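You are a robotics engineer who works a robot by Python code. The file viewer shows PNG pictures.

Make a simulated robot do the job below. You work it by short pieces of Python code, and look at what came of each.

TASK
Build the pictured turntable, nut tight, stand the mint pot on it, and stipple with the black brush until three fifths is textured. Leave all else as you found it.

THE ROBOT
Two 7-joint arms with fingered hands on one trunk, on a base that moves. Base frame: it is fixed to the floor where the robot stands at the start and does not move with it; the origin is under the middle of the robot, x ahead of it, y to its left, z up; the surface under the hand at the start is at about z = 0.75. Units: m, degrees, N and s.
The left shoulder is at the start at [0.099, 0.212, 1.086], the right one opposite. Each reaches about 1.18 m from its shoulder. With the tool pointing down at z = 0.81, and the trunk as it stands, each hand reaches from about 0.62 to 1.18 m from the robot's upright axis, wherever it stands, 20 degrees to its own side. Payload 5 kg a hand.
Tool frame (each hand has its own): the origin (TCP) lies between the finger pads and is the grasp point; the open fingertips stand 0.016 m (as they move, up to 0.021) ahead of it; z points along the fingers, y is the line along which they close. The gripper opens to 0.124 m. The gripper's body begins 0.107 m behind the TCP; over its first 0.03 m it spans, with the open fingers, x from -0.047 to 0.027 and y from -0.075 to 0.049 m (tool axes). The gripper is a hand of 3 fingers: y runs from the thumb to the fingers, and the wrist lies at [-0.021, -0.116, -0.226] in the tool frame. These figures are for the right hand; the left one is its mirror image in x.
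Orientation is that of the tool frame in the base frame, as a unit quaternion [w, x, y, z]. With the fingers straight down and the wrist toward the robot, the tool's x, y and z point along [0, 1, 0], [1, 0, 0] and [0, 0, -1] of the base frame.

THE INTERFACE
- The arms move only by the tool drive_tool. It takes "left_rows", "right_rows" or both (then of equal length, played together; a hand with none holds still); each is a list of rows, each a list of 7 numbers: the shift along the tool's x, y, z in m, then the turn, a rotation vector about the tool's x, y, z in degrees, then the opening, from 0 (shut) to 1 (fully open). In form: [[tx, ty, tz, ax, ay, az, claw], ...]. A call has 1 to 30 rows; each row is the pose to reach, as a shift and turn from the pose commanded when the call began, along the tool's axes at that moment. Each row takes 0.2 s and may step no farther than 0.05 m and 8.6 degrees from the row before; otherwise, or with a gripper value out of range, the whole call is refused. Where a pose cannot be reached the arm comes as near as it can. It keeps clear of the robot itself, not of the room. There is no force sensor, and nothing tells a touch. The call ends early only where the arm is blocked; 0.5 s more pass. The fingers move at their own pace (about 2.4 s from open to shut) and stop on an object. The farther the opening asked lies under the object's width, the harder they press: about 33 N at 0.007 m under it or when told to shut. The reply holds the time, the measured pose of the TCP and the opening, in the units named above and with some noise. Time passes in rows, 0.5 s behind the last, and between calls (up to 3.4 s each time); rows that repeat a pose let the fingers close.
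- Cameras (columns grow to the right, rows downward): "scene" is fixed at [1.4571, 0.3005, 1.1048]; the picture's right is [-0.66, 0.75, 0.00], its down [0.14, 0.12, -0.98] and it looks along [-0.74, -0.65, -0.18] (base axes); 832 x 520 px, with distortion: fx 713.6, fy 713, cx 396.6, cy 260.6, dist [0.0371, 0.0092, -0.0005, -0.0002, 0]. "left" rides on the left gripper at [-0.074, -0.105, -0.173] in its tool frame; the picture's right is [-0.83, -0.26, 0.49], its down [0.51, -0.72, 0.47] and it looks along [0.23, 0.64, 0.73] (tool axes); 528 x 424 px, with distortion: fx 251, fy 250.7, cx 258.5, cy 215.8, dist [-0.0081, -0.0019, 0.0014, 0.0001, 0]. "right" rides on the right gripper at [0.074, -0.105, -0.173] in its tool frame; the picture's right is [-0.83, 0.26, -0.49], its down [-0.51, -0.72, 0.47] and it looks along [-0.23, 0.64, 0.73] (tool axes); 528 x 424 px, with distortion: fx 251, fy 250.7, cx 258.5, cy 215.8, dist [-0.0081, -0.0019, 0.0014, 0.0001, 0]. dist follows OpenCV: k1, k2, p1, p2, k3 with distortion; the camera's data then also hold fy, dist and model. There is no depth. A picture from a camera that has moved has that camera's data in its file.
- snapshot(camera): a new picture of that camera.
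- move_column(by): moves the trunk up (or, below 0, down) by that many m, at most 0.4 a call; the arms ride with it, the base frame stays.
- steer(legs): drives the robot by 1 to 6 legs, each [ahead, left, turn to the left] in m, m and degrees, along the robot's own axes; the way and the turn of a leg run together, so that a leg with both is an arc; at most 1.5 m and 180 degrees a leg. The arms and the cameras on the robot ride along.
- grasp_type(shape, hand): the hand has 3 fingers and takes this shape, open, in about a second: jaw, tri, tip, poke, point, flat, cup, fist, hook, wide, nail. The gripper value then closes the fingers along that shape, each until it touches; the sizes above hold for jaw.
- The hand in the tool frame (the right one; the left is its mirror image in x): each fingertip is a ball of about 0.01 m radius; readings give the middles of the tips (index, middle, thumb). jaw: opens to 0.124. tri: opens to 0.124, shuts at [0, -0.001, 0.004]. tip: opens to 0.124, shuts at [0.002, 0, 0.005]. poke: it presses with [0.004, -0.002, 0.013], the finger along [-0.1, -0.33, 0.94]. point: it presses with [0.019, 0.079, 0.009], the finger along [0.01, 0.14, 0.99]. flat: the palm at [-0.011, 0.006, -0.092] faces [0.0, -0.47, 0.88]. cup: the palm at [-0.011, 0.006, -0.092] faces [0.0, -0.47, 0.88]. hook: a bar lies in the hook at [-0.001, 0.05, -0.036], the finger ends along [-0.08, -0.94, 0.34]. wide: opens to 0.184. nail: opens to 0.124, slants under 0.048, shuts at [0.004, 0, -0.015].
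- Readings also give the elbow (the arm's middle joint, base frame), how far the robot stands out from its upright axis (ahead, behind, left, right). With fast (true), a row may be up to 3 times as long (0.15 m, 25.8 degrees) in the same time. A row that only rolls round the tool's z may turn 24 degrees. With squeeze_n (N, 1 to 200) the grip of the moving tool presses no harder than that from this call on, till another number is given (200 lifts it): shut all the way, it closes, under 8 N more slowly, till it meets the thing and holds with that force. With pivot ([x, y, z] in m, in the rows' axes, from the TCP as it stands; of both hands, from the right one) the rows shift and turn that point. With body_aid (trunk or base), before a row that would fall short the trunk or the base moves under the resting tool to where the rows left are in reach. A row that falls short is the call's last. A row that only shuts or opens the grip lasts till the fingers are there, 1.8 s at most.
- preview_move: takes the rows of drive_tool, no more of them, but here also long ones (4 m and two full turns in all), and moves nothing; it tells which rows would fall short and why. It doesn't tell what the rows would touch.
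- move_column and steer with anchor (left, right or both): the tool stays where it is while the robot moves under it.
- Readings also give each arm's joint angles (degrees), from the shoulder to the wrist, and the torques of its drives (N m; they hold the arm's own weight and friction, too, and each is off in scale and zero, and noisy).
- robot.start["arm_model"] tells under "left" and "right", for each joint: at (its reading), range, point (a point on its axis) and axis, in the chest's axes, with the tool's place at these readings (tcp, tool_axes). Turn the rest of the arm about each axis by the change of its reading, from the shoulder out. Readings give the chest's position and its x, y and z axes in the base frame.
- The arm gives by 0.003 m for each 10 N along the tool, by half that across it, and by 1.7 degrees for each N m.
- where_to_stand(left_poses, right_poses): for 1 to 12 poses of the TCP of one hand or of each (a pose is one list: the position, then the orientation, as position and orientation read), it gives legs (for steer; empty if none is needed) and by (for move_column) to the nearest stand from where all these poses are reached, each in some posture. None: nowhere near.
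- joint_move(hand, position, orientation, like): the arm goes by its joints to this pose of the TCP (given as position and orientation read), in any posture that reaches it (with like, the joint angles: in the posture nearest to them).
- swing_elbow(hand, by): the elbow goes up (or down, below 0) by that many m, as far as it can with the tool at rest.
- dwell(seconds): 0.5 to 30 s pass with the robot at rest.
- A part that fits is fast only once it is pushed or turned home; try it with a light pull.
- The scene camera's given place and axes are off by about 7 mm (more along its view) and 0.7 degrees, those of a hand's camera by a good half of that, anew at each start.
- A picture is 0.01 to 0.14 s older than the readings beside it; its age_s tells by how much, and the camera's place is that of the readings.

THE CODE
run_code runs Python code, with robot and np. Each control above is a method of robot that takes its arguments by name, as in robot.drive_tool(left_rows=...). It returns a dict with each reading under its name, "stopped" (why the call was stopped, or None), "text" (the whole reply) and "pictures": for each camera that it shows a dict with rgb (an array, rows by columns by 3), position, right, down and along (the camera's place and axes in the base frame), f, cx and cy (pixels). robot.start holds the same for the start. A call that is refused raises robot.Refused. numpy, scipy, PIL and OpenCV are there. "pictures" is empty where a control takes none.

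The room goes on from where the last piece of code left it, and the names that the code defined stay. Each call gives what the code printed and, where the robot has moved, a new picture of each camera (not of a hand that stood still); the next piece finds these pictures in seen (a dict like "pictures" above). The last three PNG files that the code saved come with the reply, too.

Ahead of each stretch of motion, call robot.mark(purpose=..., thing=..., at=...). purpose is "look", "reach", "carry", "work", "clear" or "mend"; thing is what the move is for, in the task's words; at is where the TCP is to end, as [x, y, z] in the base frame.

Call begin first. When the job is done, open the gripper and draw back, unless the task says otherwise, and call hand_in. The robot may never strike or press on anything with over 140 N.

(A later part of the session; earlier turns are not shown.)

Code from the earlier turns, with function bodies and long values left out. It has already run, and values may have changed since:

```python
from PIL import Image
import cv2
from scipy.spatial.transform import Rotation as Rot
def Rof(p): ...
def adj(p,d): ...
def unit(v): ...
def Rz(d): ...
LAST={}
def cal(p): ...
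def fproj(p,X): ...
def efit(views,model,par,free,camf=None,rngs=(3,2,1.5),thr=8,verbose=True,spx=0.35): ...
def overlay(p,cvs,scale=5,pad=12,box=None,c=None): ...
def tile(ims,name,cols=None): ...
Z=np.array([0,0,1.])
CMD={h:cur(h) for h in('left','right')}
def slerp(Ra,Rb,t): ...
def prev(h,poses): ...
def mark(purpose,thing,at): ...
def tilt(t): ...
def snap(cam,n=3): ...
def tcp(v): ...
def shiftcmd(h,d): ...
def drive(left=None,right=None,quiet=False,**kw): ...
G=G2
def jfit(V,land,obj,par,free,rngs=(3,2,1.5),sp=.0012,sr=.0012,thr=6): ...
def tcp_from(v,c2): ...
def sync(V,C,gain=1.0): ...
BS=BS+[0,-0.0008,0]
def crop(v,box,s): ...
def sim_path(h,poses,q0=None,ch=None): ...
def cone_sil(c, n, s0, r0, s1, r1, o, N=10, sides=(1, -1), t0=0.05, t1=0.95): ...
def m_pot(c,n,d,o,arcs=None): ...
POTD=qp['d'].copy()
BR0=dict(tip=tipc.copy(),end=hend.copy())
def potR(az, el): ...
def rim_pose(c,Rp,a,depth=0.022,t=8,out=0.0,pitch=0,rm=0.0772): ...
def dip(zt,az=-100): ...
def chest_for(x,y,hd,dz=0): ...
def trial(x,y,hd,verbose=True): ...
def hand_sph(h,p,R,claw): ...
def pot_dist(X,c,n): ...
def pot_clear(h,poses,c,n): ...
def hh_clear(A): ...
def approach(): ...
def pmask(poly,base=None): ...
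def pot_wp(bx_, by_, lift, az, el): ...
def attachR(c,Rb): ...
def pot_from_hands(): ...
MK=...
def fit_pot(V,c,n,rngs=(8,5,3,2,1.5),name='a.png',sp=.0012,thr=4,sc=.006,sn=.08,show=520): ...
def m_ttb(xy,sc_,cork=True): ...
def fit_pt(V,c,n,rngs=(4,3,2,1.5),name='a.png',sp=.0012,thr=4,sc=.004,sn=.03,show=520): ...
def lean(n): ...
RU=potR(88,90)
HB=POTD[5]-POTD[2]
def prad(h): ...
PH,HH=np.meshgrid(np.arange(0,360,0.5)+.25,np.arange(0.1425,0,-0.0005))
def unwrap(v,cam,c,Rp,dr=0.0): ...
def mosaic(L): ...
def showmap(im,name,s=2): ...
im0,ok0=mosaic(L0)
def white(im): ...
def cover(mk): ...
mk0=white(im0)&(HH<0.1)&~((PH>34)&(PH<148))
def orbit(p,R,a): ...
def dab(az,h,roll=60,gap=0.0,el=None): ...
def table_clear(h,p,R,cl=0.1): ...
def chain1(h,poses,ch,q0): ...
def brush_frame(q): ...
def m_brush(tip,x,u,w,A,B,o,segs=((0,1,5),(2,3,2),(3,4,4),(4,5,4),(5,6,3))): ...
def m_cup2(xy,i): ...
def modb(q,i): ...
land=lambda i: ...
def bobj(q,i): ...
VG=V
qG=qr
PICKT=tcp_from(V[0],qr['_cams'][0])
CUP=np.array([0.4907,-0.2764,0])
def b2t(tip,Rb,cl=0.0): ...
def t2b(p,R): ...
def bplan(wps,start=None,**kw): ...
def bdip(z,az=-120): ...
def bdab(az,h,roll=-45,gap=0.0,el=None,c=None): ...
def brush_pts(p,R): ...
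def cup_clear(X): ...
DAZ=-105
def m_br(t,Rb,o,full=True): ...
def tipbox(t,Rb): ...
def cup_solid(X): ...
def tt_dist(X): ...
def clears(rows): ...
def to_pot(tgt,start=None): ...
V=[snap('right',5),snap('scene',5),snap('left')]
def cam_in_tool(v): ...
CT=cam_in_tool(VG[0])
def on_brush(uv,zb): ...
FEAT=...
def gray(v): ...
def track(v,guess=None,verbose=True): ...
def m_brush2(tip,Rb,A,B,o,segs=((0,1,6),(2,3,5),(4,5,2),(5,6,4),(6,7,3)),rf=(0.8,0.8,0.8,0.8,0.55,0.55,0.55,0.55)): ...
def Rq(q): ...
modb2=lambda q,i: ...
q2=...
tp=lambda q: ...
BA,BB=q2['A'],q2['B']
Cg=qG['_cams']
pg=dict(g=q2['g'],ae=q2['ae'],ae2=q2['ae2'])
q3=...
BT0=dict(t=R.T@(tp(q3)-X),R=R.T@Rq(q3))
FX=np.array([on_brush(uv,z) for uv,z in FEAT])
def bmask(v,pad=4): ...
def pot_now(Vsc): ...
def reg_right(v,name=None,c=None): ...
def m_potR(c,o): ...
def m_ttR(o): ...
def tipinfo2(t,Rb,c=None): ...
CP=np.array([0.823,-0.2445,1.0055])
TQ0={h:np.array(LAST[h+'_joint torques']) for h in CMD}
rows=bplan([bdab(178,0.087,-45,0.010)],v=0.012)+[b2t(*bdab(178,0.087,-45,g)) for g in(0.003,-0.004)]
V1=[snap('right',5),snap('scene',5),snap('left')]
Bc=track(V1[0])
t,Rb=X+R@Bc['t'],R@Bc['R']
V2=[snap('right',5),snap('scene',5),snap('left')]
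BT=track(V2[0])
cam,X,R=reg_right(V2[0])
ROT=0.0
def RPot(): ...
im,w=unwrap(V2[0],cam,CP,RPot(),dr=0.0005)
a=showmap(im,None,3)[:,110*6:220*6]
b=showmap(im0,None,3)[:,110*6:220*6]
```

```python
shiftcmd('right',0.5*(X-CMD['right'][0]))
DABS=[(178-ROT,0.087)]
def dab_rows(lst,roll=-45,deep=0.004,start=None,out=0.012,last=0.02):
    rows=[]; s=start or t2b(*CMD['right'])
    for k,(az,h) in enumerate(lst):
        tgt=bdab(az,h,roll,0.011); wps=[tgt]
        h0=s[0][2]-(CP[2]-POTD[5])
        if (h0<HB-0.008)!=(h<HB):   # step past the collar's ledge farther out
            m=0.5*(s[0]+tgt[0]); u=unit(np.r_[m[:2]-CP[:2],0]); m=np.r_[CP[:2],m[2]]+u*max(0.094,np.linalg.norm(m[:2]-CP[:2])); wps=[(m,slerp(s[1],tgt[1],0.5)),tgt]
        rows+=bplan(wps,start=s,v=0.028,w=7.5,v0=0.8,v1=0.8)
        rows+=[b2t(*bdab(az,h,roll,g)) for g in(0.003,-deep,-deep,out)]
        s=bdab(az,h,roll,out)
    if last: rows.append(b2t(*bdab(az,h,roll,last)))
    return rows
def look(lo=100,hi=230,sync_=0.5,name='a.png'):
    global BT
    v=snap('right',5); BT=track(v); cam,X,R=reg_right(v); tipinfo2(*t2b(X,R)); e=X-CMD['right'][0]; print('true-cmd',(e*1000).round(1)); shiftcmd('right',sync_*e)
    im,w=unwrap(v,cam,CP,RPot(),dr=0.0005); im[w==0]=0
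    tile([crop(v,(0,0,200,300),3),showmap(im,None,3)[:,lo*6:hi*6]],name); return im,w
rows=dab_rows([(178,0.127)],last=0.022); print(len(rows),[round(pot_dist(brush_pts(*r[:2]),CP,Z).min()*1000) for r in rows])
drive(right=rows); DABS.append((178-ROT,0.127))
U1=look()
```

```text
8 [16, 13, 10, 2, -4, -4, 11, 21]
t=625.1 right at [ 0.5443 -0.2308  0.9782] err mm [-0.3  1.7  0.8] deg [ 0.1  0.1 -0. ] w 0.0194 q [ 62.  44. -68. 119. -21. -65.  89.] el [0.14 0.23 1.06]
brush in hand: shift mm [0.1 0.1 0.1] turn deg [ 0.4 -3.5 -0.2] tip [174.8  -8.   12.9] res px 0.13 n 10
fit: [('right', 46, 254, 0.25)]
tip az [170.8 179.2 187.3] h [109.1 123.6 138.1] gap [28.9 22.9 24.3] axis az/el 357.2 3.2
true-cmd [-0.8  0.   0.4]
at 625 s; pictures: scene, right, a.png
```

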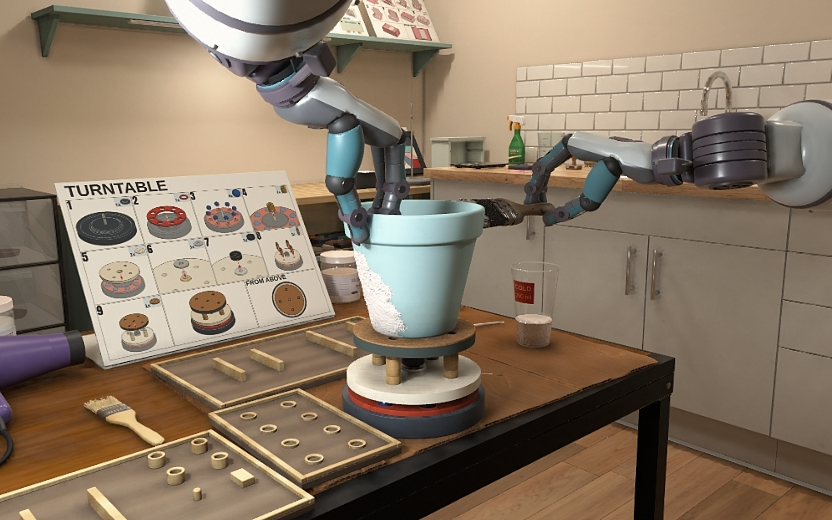

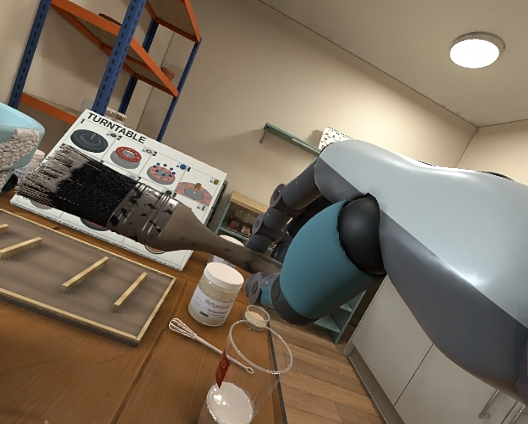

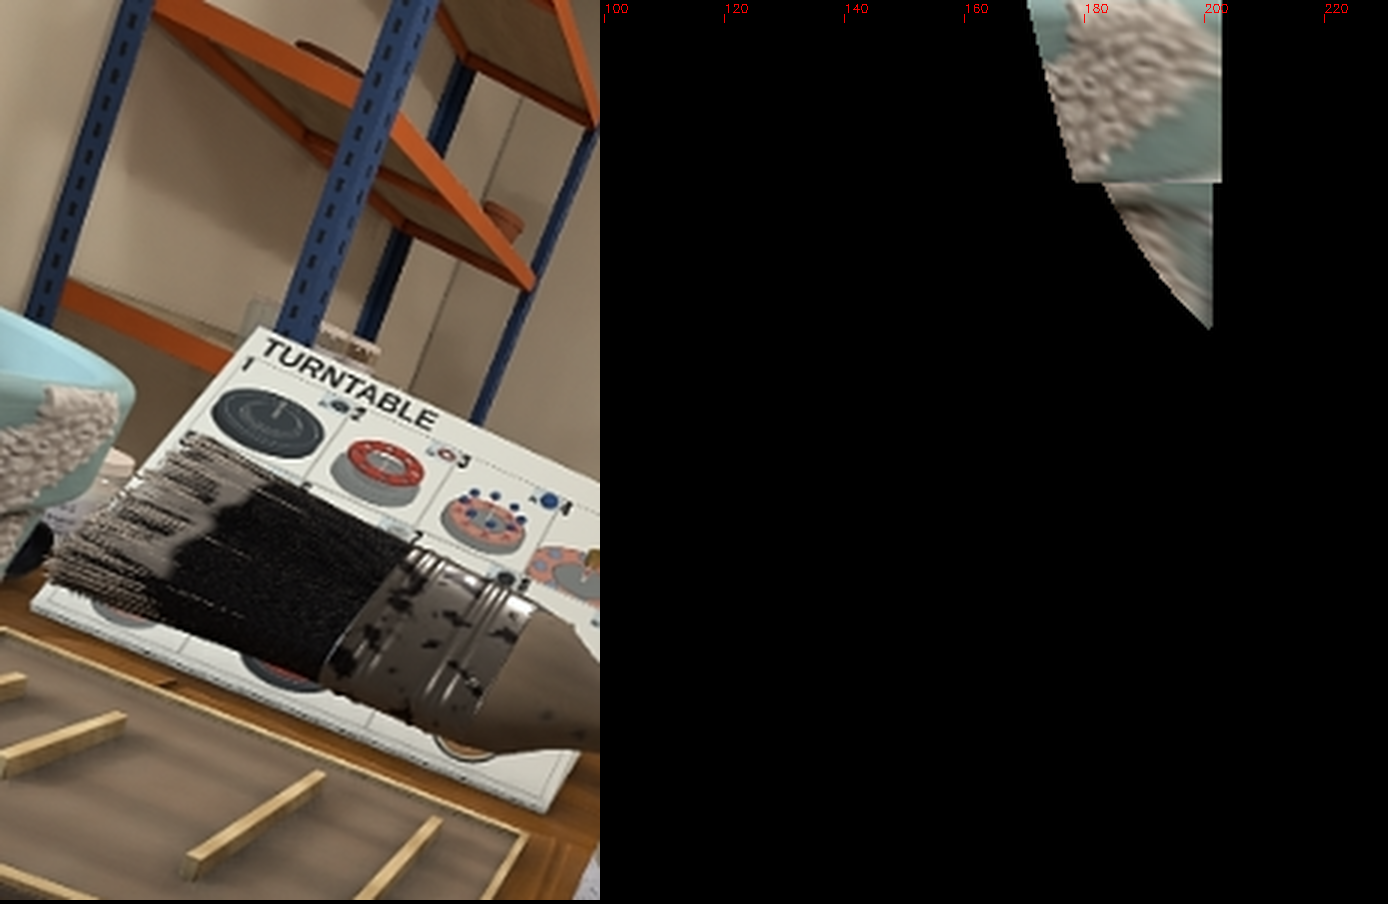

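```python
AX=np.array([0.8236,-0.2441,0]); LROT=0.0
def orbit_rows(da,n=None,cl=0.0):
    p,R=CMD['left']; n=n or max(2,int(np.ceil(abs(da)/6.5))+1); s=np.linspace(0,1,n+1)[1:]; s=0.6*s+0.4*(3*s*s-2*s**3)
    return [(AX+Rz(da*k)@(p-AX),Rz(da*k)@R,cl) for k in s]
def phi2az(ph): return ph-2+ROT
DABS=[(180,0.087),(180,0.127)]
L=orbit_rows(28); ROT+=28; LROT+=28
lst=[(158,0.127),(158,0.088),(157,0.059)]
rows=dab_rows([(phi2az(a),h) for a,h in lst],last=0.022)
first=bdab(phi2az(158),0.127,-45,0.011); s=t2b(*CMD['right']); n=len(L)+1
rows=[b2t(s[0]+(first[0]-s[0])*k/n,slerp(s[1],first[1],k/n)) for k in range(1,n)]+dab_rows([(phi2az(a),h) for a,h in lst],last=0.022,start=(s[0]+(first[0]-s[0])*(n-1)/n,slerp(s[1],first[1],(n-1)/n)))
print(len(L),len(rows),[round(pot_dist(brush_pts(*r[:2]),CP,Z).min()*1000) for r in rows],clears(rows))
drive(left=L,right=rows,squeeze_n=26); DABS+=lst
U2=look(); print(LAST['right_fingertips'],LAST['left_fingertips'])
qq=fit_pt([snap('scene')],CP,Z,name=None,sc=.002,sn=.01)
```

```text
6 24 [20, 18, 17, 15, 14, 12, 10, 2, -4, -4, 11, 13, 8, 2, -3, -3, 9, 12, 12, 4, -3, -3, 13, 23] {'hand-cup': np.float64(14.0), 'brush-cup': np.float64(11.0), 'hand-pot': np.float64(146.0), 'brush-pot': np.float64(-4.0), 'brush-tt': np.float64(36.0), 'hand-table': np.float64(99.0)}
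t=630.4 left at [ 0.8915 -0.2092  0.9889] err mm [0.8 1.  1. ] deg [-0.1 -0.   0.2] w 0.0025 q [101.  66. -94. 104. -77.  38. 148.] el [1.29 0.19 1.28]
t=630.4 right at [ 0.5676 -0.2549  0.8795] err mm [1.  1.1 0.2] deg [-0.1 -0.1 -0. ] w 0.0182 q [ 54.  40. -67. 106. -34. -48. 106.] el [0.17 0.26 1.01]
brush in hand: shift mm [0.3 0.1 0.1] turn deg [ 0.2 -3.5 -0.4] tip [175.   -8.4  12.7] res px 0.12 n 10
fit: [('right', 74, 254, 0.38)]
tip az [171.8 182.1 191.7] h [41.  55.6 70.1] gap [22.9 21.3 22.2] axis az/el 3.2 12.8
true-cmd [0.7 0.9 1.5]
[[0.0115, 0.0186, 0.0035], [-0.013, 0.0178, 0.0039], [0.0003, -0.0156, 0.0014]] [[-0.0126, 0.0097, 0.0039], [0.0121, 0.0103, 0.0044], [-0.0013, -0.0128, 0.0032]]
fit: [('scene', 175, 192, 0.34)]
rim centre [ 0.8249 -0.2428  1.0058] tilt deg [0.03 0.07] axis [ 0.8235 -0.2441] foot-seat mm [1.2 1.1 3.6]
at 630 s; pictures: scene, right, left, a.png
```

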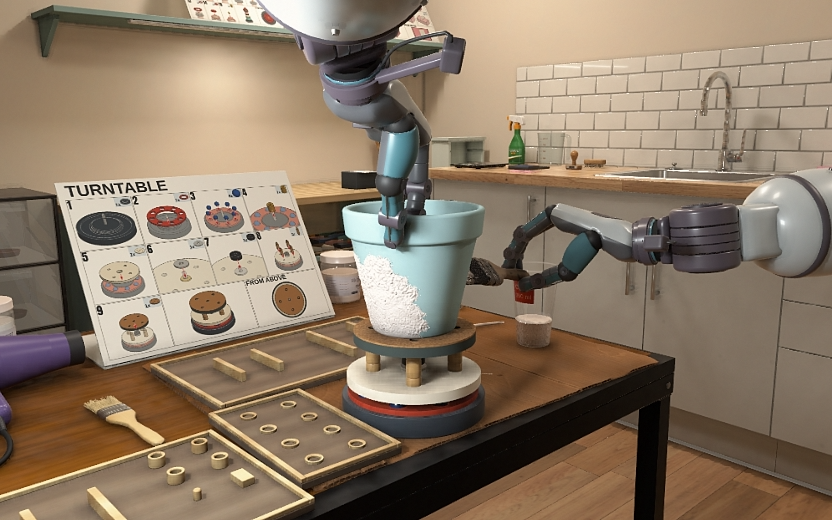

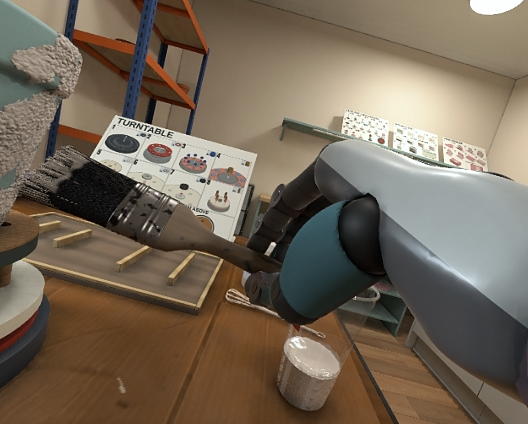

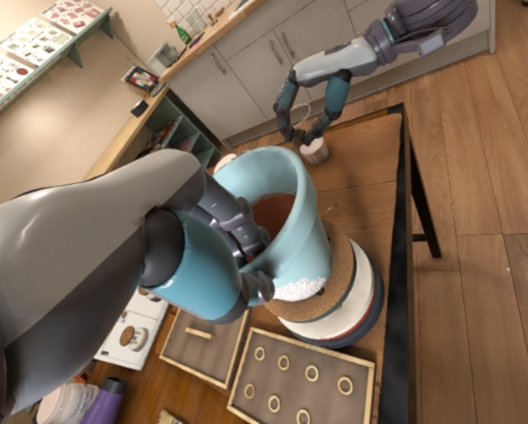

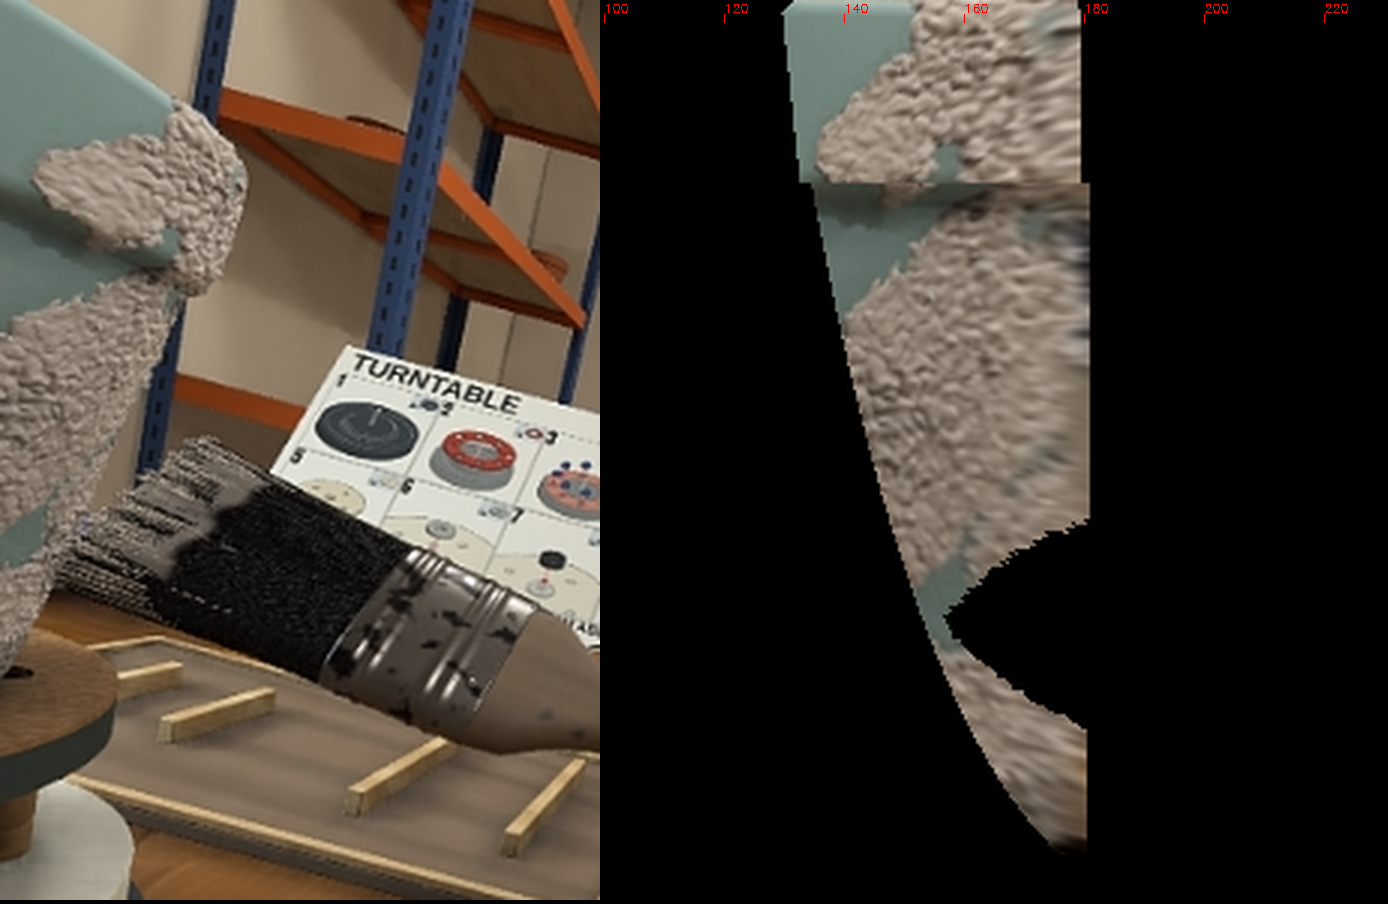

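```python
CP=np.array([0.8246,-0.2430,1.0056])
lst=[(142,0.030),(135,0.059),(136,0.088),(137,0.127)]
rows=dab_rows([(phi2az(a),h) for a,h in lst],last=0.022)
print(len(rows),[round(pot_dist(brush_pts(*r[:2]),CP,Z).min()*1000) for r in rows],clears(rows)); prev('right',rows)
drive(right=rows); DABS+=lst
U3=look(); print(LAST['right_fingertips'],LAST['left_fingertips'])
qq=fit_pt([snap('scene')],CP,Z,name=None,sc=.002,sn=.01)
```

```text
26 [20, 15, 12, 4, -3, -3, 13, 12, 12, 4, -3, -3, 13, 12, 8, 2, -3, -3, 9, 13, 10, 2, -4, -4, 11, 21] {'hand-cup': np.float64(22.0), 'brush-cup': np.float64(25.0), 'hand-pot': np.float64(146.0), 'brush-pot': np.float64(-4.0), 'brush-tt': np.float64(7.0), 'hand-table': np.float64(73.0)}
every row is in reach
right fingertips at the last pose, as now bent (base frame): [[0.564, -0.176, 0.989], [0.54, -0.168, 0.985], [0.563, -0.148, 0.965]]
t=636.1 right at [ 0.5594 -0.1576  0.9777] err mm [0.9 2.  0.3] deg [-0.1 -0.   0. ] w 0.0183 q [ 51.  36. -63. 126. -34. -87.  84.] el [0.2  0.26 0.98]
brush in hand: shift mm [0.6 0.3 0.8] turn deg [ 0.6 -4.1 -0.3] tip [175.2  -7.9  15.2] res px 0.25 n 10
fit: [('right', 45, 254, 0.33)]
tip az [154.2 162.7 170.9] h [112.  126.7 141.4] gap [26.3 20.5 21.5] axis az/el 342.6 3.6
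true-cmd [1.7 2.1 2.6]
[[0.0115, 0.0186, 0.0035], [-0.013, 0.0178, 0.0039], [0.0003, -0.0156, 0.0014]] [[-0.0126, 0.0097, 0.0039], [0.0121, 0.0103, 0.0044], [-0.0013, -0.0128, 0.0032]]
fit: [('scene', 173, 192, 0.32)]
rim centre [ 0.826  -0.2424  1.0061] tilt deg [0.02 0.06] axis [ 0.8236 -0.244 ] foot-seat mm [2.3 1.5 3.8]
at 636 s; pictures: scene, right, a.png
```

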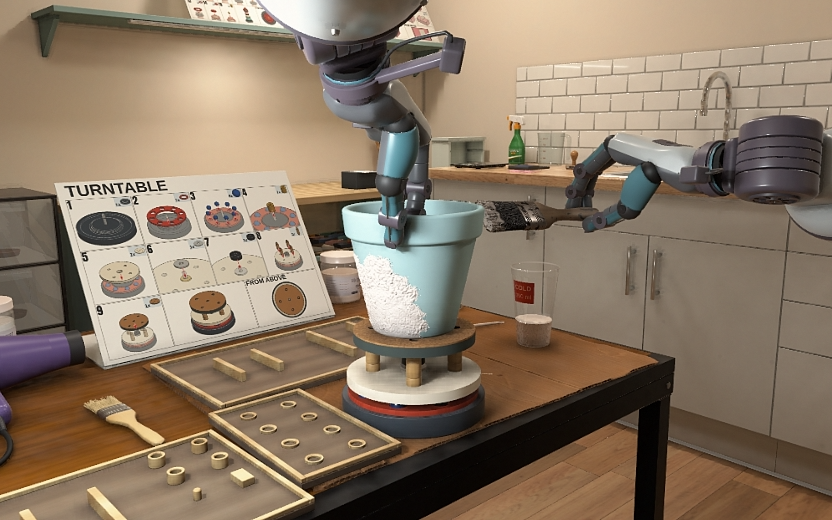

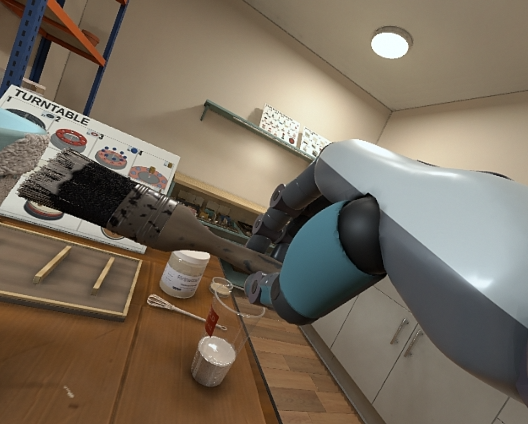

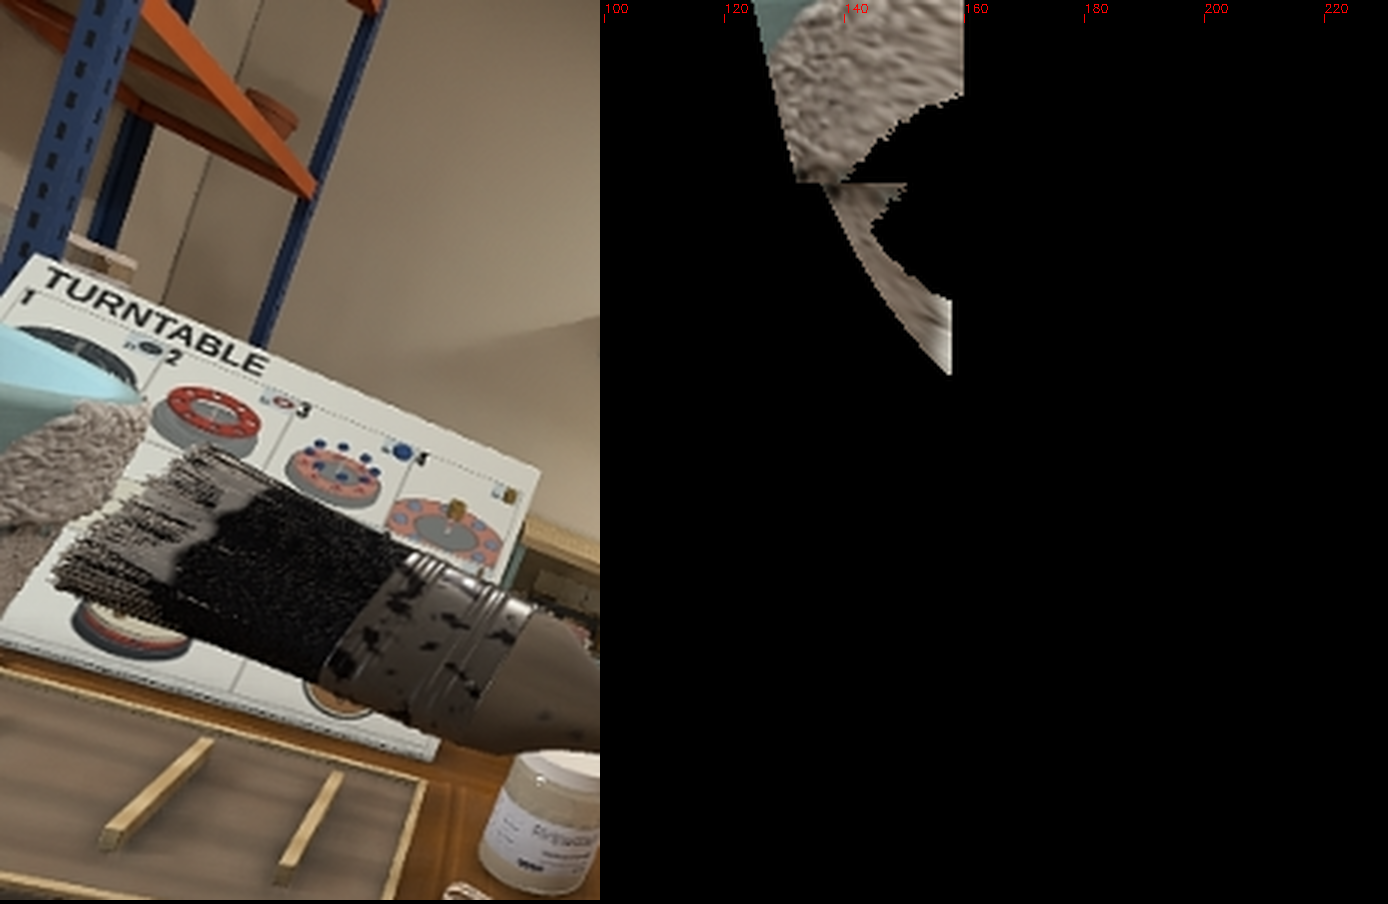

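```python
CP=np.array([0.8257,-0.2426,1.0057])
def to_cup(z=0.862):
    s=t2b(*CMD['right']); a=bdip(0.915,DAZ); pre=s[0]-s[1][:,0]*0.02
    mid=(np.array([0.60,-0.255,0.5*(0.915+pre[2])+0.004]),slerp(a[1],s[1],0.5))
    return bplan([(pre,s[1]),mid,a,bdip(z,DAZ)],v=0.026,w=7.5,blend=0.3)
def regrip_rows(a0,a1):
    p,R=CMD['left']; rows=[(p,R,0.1),(p,R,0.19),(p+Z*0.001,R,0.26)]
    c=np.r_[0.5*(CP[:2]+AX[:2]),CP[2]]; n=int(np.ceil(abs(a1-a0)/6.5))+1; s=np.linspace(0,1,n+1)[1:]; s=0.6*s+0.4*(3*s*s-2*s**3)
    e=rim_pose(c,potR(88+a1,90),0,depth=0.019); e0=(c+Rz(a0-a1)@(e[0]-c),Rz(a0-a1)@e[1])
    for k in s:
        pp=p+(e0[0]-p)*k+Z*0.001*(1-k); RR=slerp(R,e0[1],k); rows.append((c+Rz((a1-a0)*k)@(pp-c),Rz((a1-a0)*k)@RR,0.26))
    return rows
L=regrip_rows(LROT,-46); rows=to_cup()
print(len(L),len(rows),clears(rows),(pot_clear('left',L,CP,Z)*1000).round()); prev('left',L); prev('right',rows)
s=sim_path('left',L); print(s[-1][0].round(),s[-1][3][3].round(2),s[-1][3][5].round(2))
```

```text
16 19 {'hand-cup': np.float64(118.0), 'brush-cup': np.float64(11.0), 'hand-pot': np.float64(177.0), 'brush-pot': np.float64(29.0), 'brush-tt': np.float64(111.0), 'hand-table': np.float64(190.0)} [-4.  2.  6.  6.  7.  7.  7.  8.  8.  9.  9.  9. 10.  9.  9.  9.]
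every row is in reach
left fingertips at the last pose, as now bent (base frame): [[0.881, -0.284, 0.988], [0.862, -0.3, 0.988], [0.887, -0.308, 0.986]]
every row is in reach
right fingertips at the last pose, as now bent (base frame): [[0.507, -0.28, 1.026], [0.505, -0.282, 1.05], [0.474, -0.27, 1.036]]
[101.  30. -89.  46. -53. 104.  64.] [1.07 0.   1.25] [ 0.96 -0.42  1.2 ]
at 636 s; pictures: scene
```

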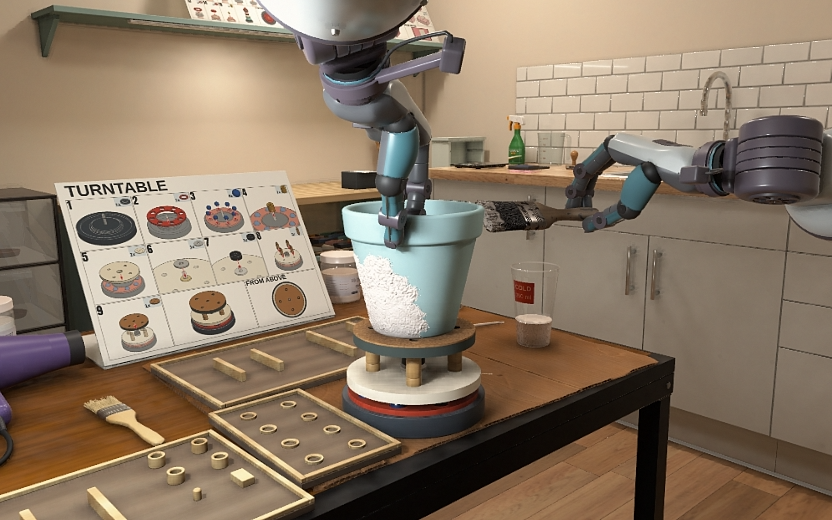

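```python
mark('work','black brush',b2t(*bdip(0.781,DAZ))[0])
drive(left=L,right=rows); LROT=-46
def at_cup(name='a.png'):
    global BT,CUP
    V=[snap('right',5),snap('scene',5)]; BT=track(V[0]); V[0]['mask']=bmask(V[0],2); C=[cal(v) for v in V]; t,Rb=t2b(*tcp(V[0]))
    sg=np.array([[.0015]*3+[.001]*3,[.0003]*6])
    def mod(q,i):
        o=C[i]['position']; cv=m_cup2(q['xy'],0)
        if i==0: return cv[2:]+m_potR(CP,o)
        return cv[1:]+m_brush2(t+q['dv'][0][:3]@Rof(C[0]).T,Rb,BA,BB,o,segs=((0,1,6),(2,3,5),(4,5,2)))
    q=efit(V,mod,dict(xy=CUP[:2],dv=np.zeros((2,6))),dict(xy=.0012,dv=sg),camf=lambda q,i:adj(C[i],q['dv'][i]),rngs=(4,2.5,1.5),thr=5)
    X,R=tcp_from(V[0],q['_cams'][0]); t,Rb=t2b(X,R); CUP=np.r_[q['xy'],0]; e=X-CMD['right'][0]; print('cup',CUP,'tip-cup mm',((t-CUP)*1000).round(1),'axis',Rb[:,0].round(3),'true-cmd',(e*1000).round(1)); shiftcmd('right',0.7*e)
    tile([overlay(V[0],mod(q,0),2,box=(0,0,528,300),c=q['_cams'][0]),overlay(V[1],mod(q,1),600,pad=10,c=q['_cams'][1])],name); return V,q
Vc,qc=at_cup()
vl=snap('left'); vl['mask']=pmask([[(274,240),(250,190),(250,170),(190,148),(0,190),(0,424),(250,350),(286,325),(280,280),(242,275),(248,265)]])
qq=fit_pt([vl,Vc[1]],CP,Z,name=None,sc=.002,sn=.005); sync([vl],qq['_cams'][:1],0)
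```

```text
t=640.6 left at [ 0.8768 -0.3004  0.9918] err mm [0.1 0.7 1.1] deg [-0.1 -0.   0.1] w 0.0333 q [100.  30. -88.  46. -54. 104.  64.] el [ 1.07 -0.    1.25]
t=640.6 right at [ 0.4902 -0.2718  1.0376] err mm [-0.7  1.5 -0.4] deg [-0.1 -0.2  0.1] w 0.0168 q [ 79.  53. -86. 115. -36. -39.  20.] el [0.09 0.22 1.16]
brush in hand: shift mm [ 0.9  0.  -0.3] turn deg [ 1.4 -3.2 -0.2] tip [175.7  -8.1  11.5] res px 0.12 n 10
fit: [('right', 47, 134, 0.24), ('scene', 95, 106, 0.28)]
cup [ 0.492  -0.2759  0.    ] tip-cup mm [  0.8   3.6 859.3] axis [ 0.005  0.013 -1.   ] true-cmd [ 1.1  0.8 -2.5]
fit: [('left', 84, 152, 0.35), ('scene', 175, 192, 0.31)]
rim centre [ 0.8254 -0.2448  1.0057] tilt deg [0.06 0.06] axis [ 0.8245 -0.2448] foot-seat mm [ 0.8 -0.2  3.4]
left true-cmd [-0.1  0.6  2. ] [-0.12 -0.    0.06]
at 641 s; pictures: scene, right, left, a.png
```

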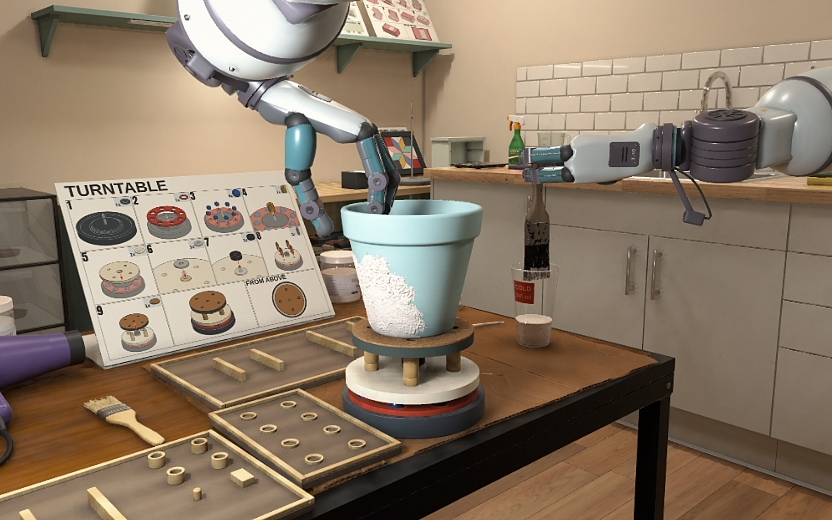

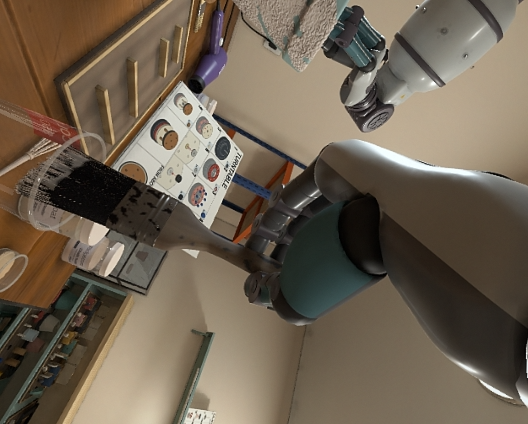

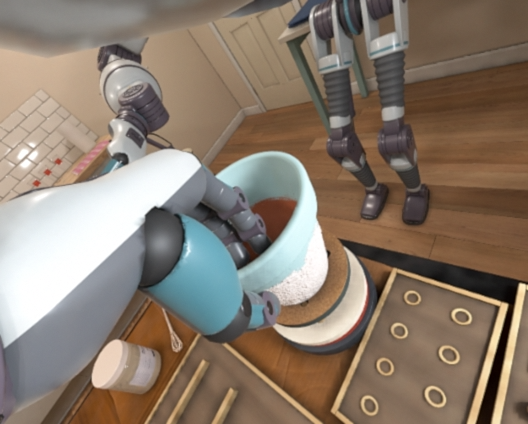

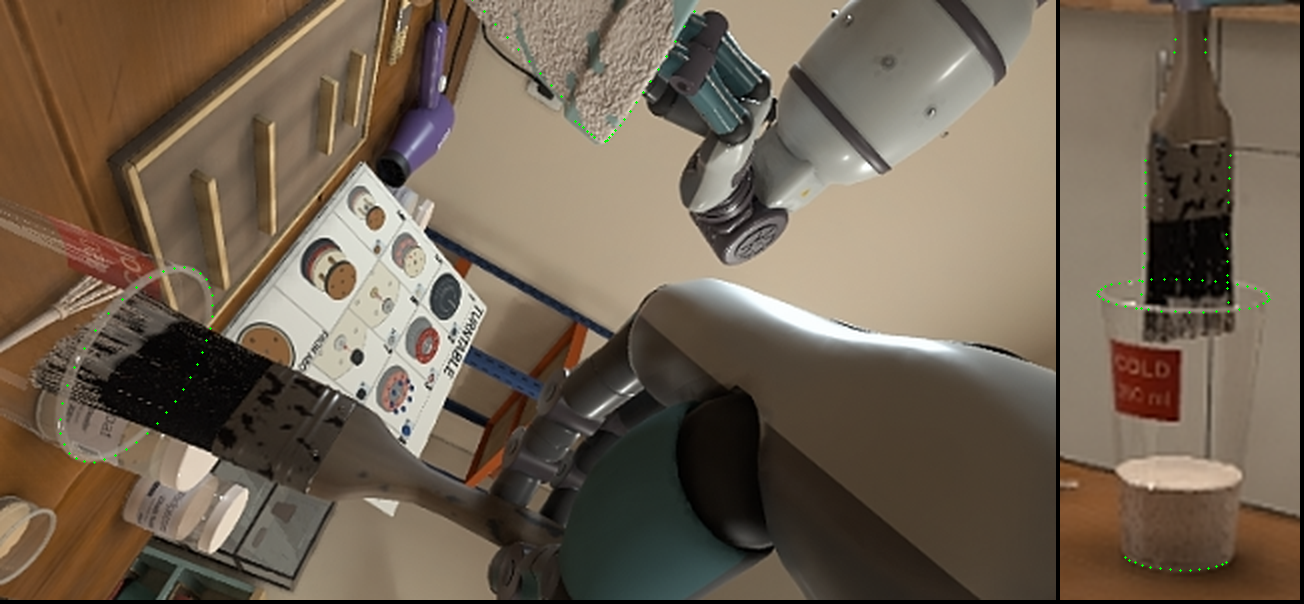

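```python
CP=np.array([0.825,-0.2448,1.0057]); AX=np.array([0.8240,-0.2445,0])
p,R=CMD['left']; p=p-Z*0.001
drive(right=bplan([bdip(0.835,DAZ),bdip(0.7805,DAZ)],v=0.022),left=[(p,R,c) for c in(0.19,0.11,0.0)])
V=[snap('right',5),snap('scene',5)]; BT=track(V[0]); print(LAST['left_fingertips'])
qq=fit_pt([V[1]],CP,Z,name=None,sc=.002,sn=.005)
def find_rot(v,cam,c,ref,okref,guess,rng=8):
    best=[]
    for d in np.arange(-rng,rng+.1,0.5):
        im,w=unwrap(v,cam,c,Rz(guess+d)@RU,dr=0.0005); m=(w>200)&okref&(HH<0.1)&(HH>0.008)&((PH<45)|(PH>300)); best.append((((white(im)!=ref)&m).sum()/m.sum(),guess+d))
    return min(best)
print(find_rot(V[1],qq['_cams'][0],qq['c'],mk0,ok0,ROT))
cam,X,R=reg_right(V[0],'b.png',c=qq['c'])
```

```text
t=643.2 left at [ 0.8783 -0.2985  0.9887] err mm [ 1.6  2.6 -1. ] deg [-0.1 -0.   0.1] w 0.0062 q [100.  31. -88.  46. -54. 104.  64.] el [1.07 0.01 1.25]
t=643.2 right at [ 0.4901 -0.2738  0.9576] err mm [-2.   0.   0.9] deg [-0.1 -0.2 -0.2] w 0.017 q [ 71.  51. -84. 108. -50. -37.  28.] el [0.1  0.23 1.11]
brush in hand: shift mm [ 1.  -0.   0.3] turn deg [ 0.9 -2.6 -0.7] tip [175.7  -9.6  10. ] res px 0.15 n 9
[[-0.0124, 0.0111, 0.0051], [0.0116, 0.0106, 0.0054], [-0.0001, -0.0144, 0.0032]]
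fit: [('scene', 174, 192, 0.29)]
rim centre [ 0.827  -0.2446  1.0059] tilt deg [0.08 0.08] axis [ 0.8243 -0.2453] foot-seat mm [2.5 0.6 3.7]
(np.float64(0.01897907577736405), np.float64(27.0))
fit: [('right', 96, 254, 0.34)]
at 643 s; pictures: scene, right, left, b.png
```

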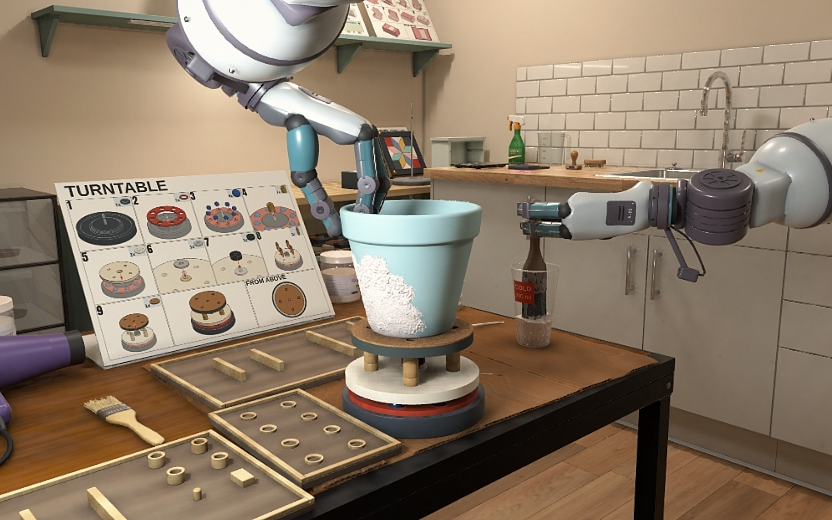

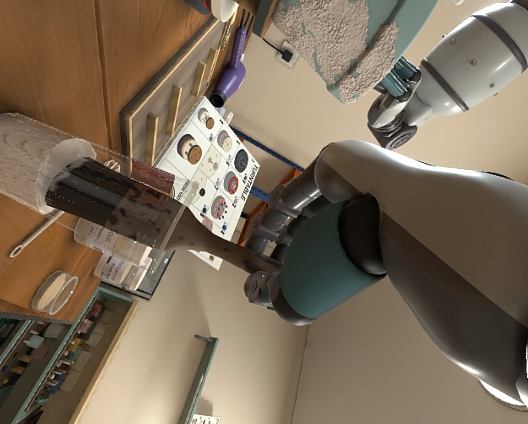

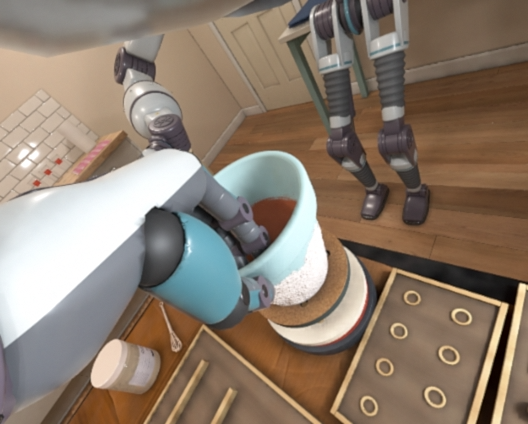

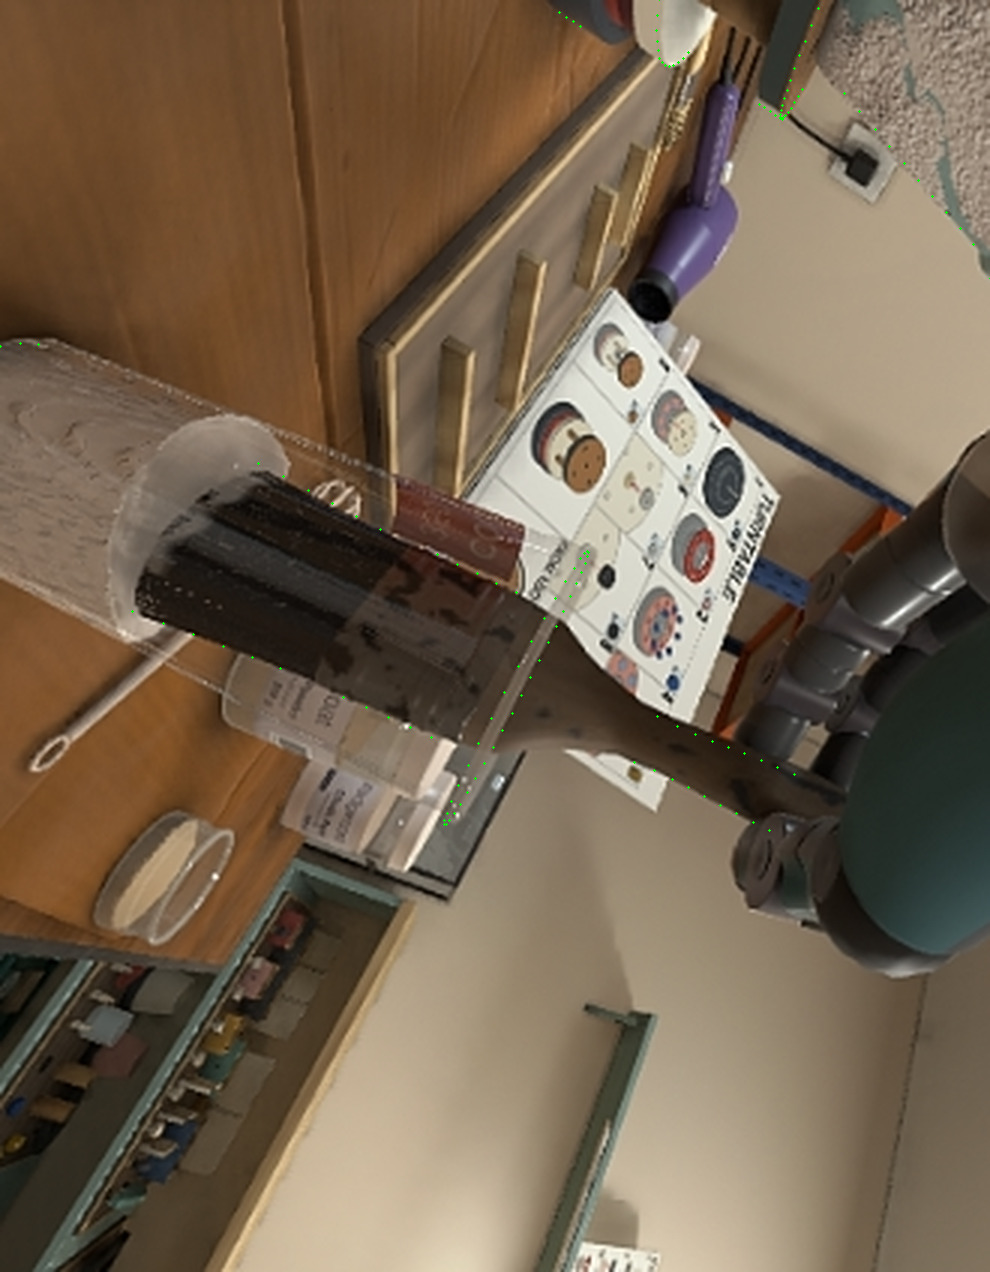

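```python
ROT=27.0; CPn=qq['c'].copy()
U4=unwrap(V[0],cam,CPn,RPot(),dr=0.0005); VU4=(V[0],cam,CPn,ROT)
im=U4[0].copy(); im[U4[1]==0]=0
Image.fromarray(showmap(im,None,3)[:,60*6:230*6]).save('a.png'); Image.fromarray(crop(V[0],(255,0,445,115),7)).save('b.png')
Image.fromarray(crop(V[1],(325,190,500,450),4)).save('c.png')
```

```text
at 643 s; pictures: a.png, b.png, c.png
```

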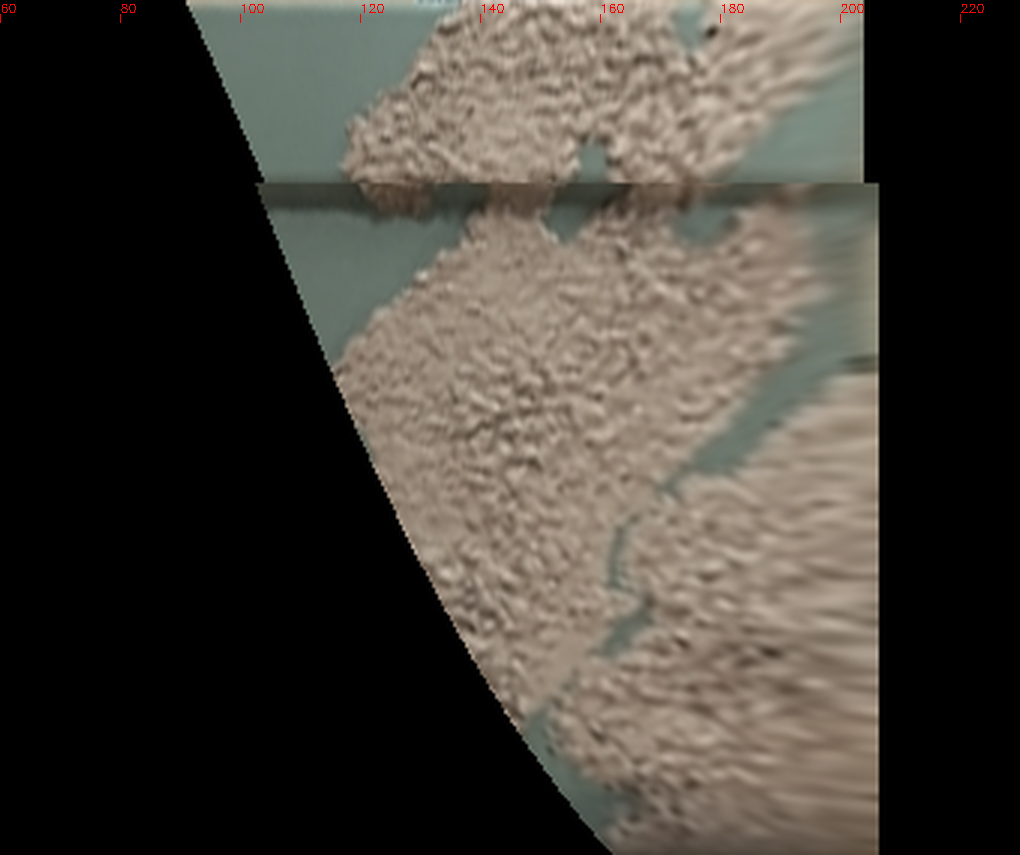

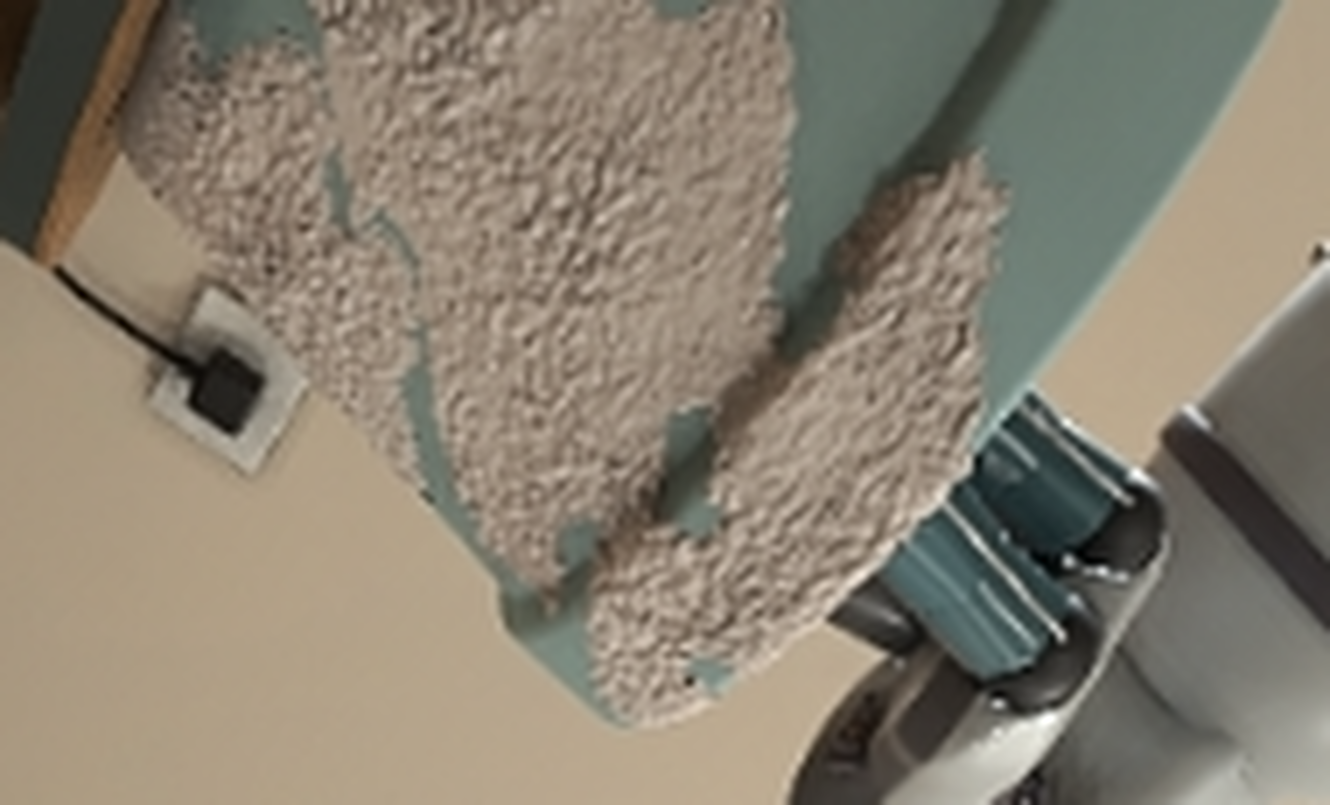

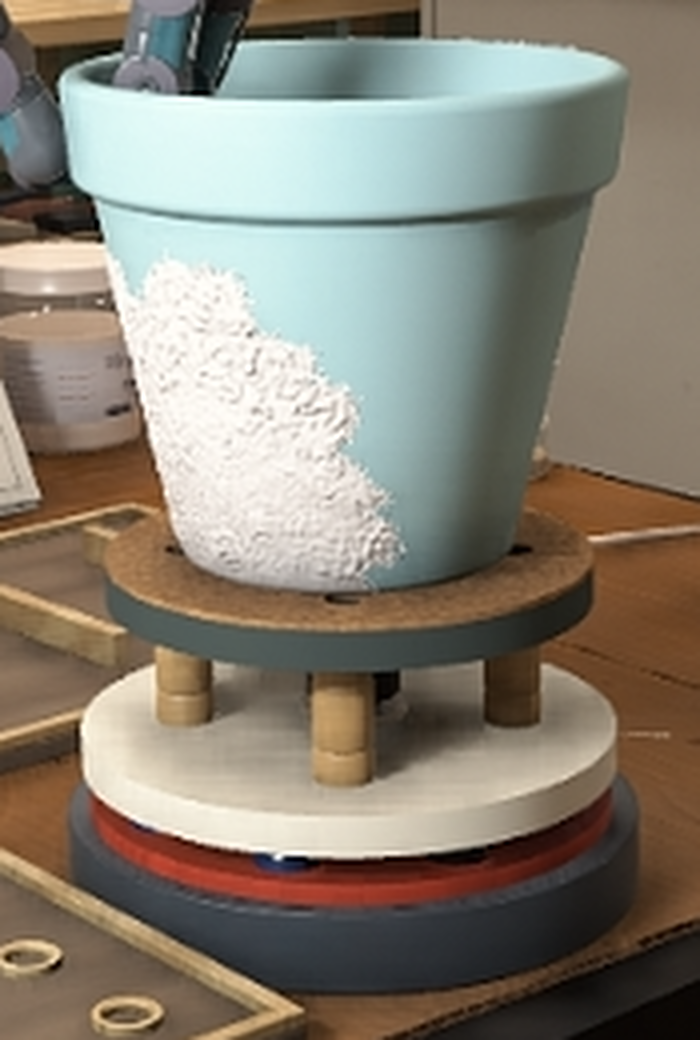

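```python
CP=np.array([0.8265,-0.2446,1.0057])
L=orbit_rows(39); ROT+=39; LROT+=39; CP=AX+Rz(39)@(CP-AX)
tgt=bdab(phi2az(114),0.029,-45,0.014); rows=to_pot(tgt)
L=[CMD['left']+(0.0,)]*6+L
print(len(rows),clears(rows)); prev('right',rows)
mark('work','mint pot',rows[-1][0])
drive(right=rows,left=L)
def regp(sync_=0.8):
    global CP,ROT,BT
    vs=snap('scene',4); qq=fit_pt([vs],CP,Z,name=None,sc=.0015,sn=.004); CP=np.r_[qq['c'][:2],1.0057]
    v=snap('right',5); BT=track(v); cam,X,R=reg_right(v); tipinfo2(*t2b(X,R)); e=X-CMD['right'][0]; print('true-cmd',(e*1000).round(1)); shiftcmd('right',sync_*e)
    print('rot',ROT,find_rot(vs,qq['_cams'][0],qq['c'],mk0,ok0,ROT,5))
    return v,cam,vs,qq
_=regp()
```

```text
23 {'hand-cup': np.float64(-10.0), 'brush-cup': np.float64(1.0), 'hand-pot': np.float64(169.0), 'brush-pot': np.float64(15.0), 'brush-tt': np.float64(6.0), 'hand-table': np.float64(67.0)}
every row is in reach
right fingertips at the last pose, as now bent (base frame): [[0.591, -0.249, 0.864], [0.566, -0.247, 0.857], [0.587, -0.222, 0.84]]
t=648.2 left at [ 0.9038 -0.2544  0.9916] err mm [3.2 1.  1.9] deg [-0.3  0.2 -0.2] w 0.0022 q [ 98.  52. -87.  77. -51.  71.  99.] el [1.23 0.1  1.25]
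t=648.2 right at [ 0.5779 -0.2323  0.8515] err mm [-5.5  0.1  0.3] deg [-0.3  0.  -0.2] w 0.0132 q [ 45.  34. -59. 106. -40. -53. 101.] el [0.21 0.3  0.95]
fit: [('scene', 166, 192, 0.35)]
rim centre [ 0.8288 -0.2438  1.0063] tilt deg [0.07 0.15] axis [ 0.8244 -0.245 ] foot-seat mm [4.2 0.8 4. ]
brush in hand: shift mm [ 2.7 -0.1 -1.4] turn deg [-13.    3.4  -3.4] tip [176.6 -18.9  -6.8] res px 0.76 n 7
fit: [('right', 43, 254, 0.32)]
tip az [156.8 164.7 172.5] h [13.1 30.9 48.7] gap [27.  23.1 20.7] axis az/el 3.8 14.2
true-cmd [-4.4 -0.6 -0.5]
rot 66.0 (np.float64(0.10191511387163561), np.float64(64.5))
at 649 s; pictures: scene, right, left
```

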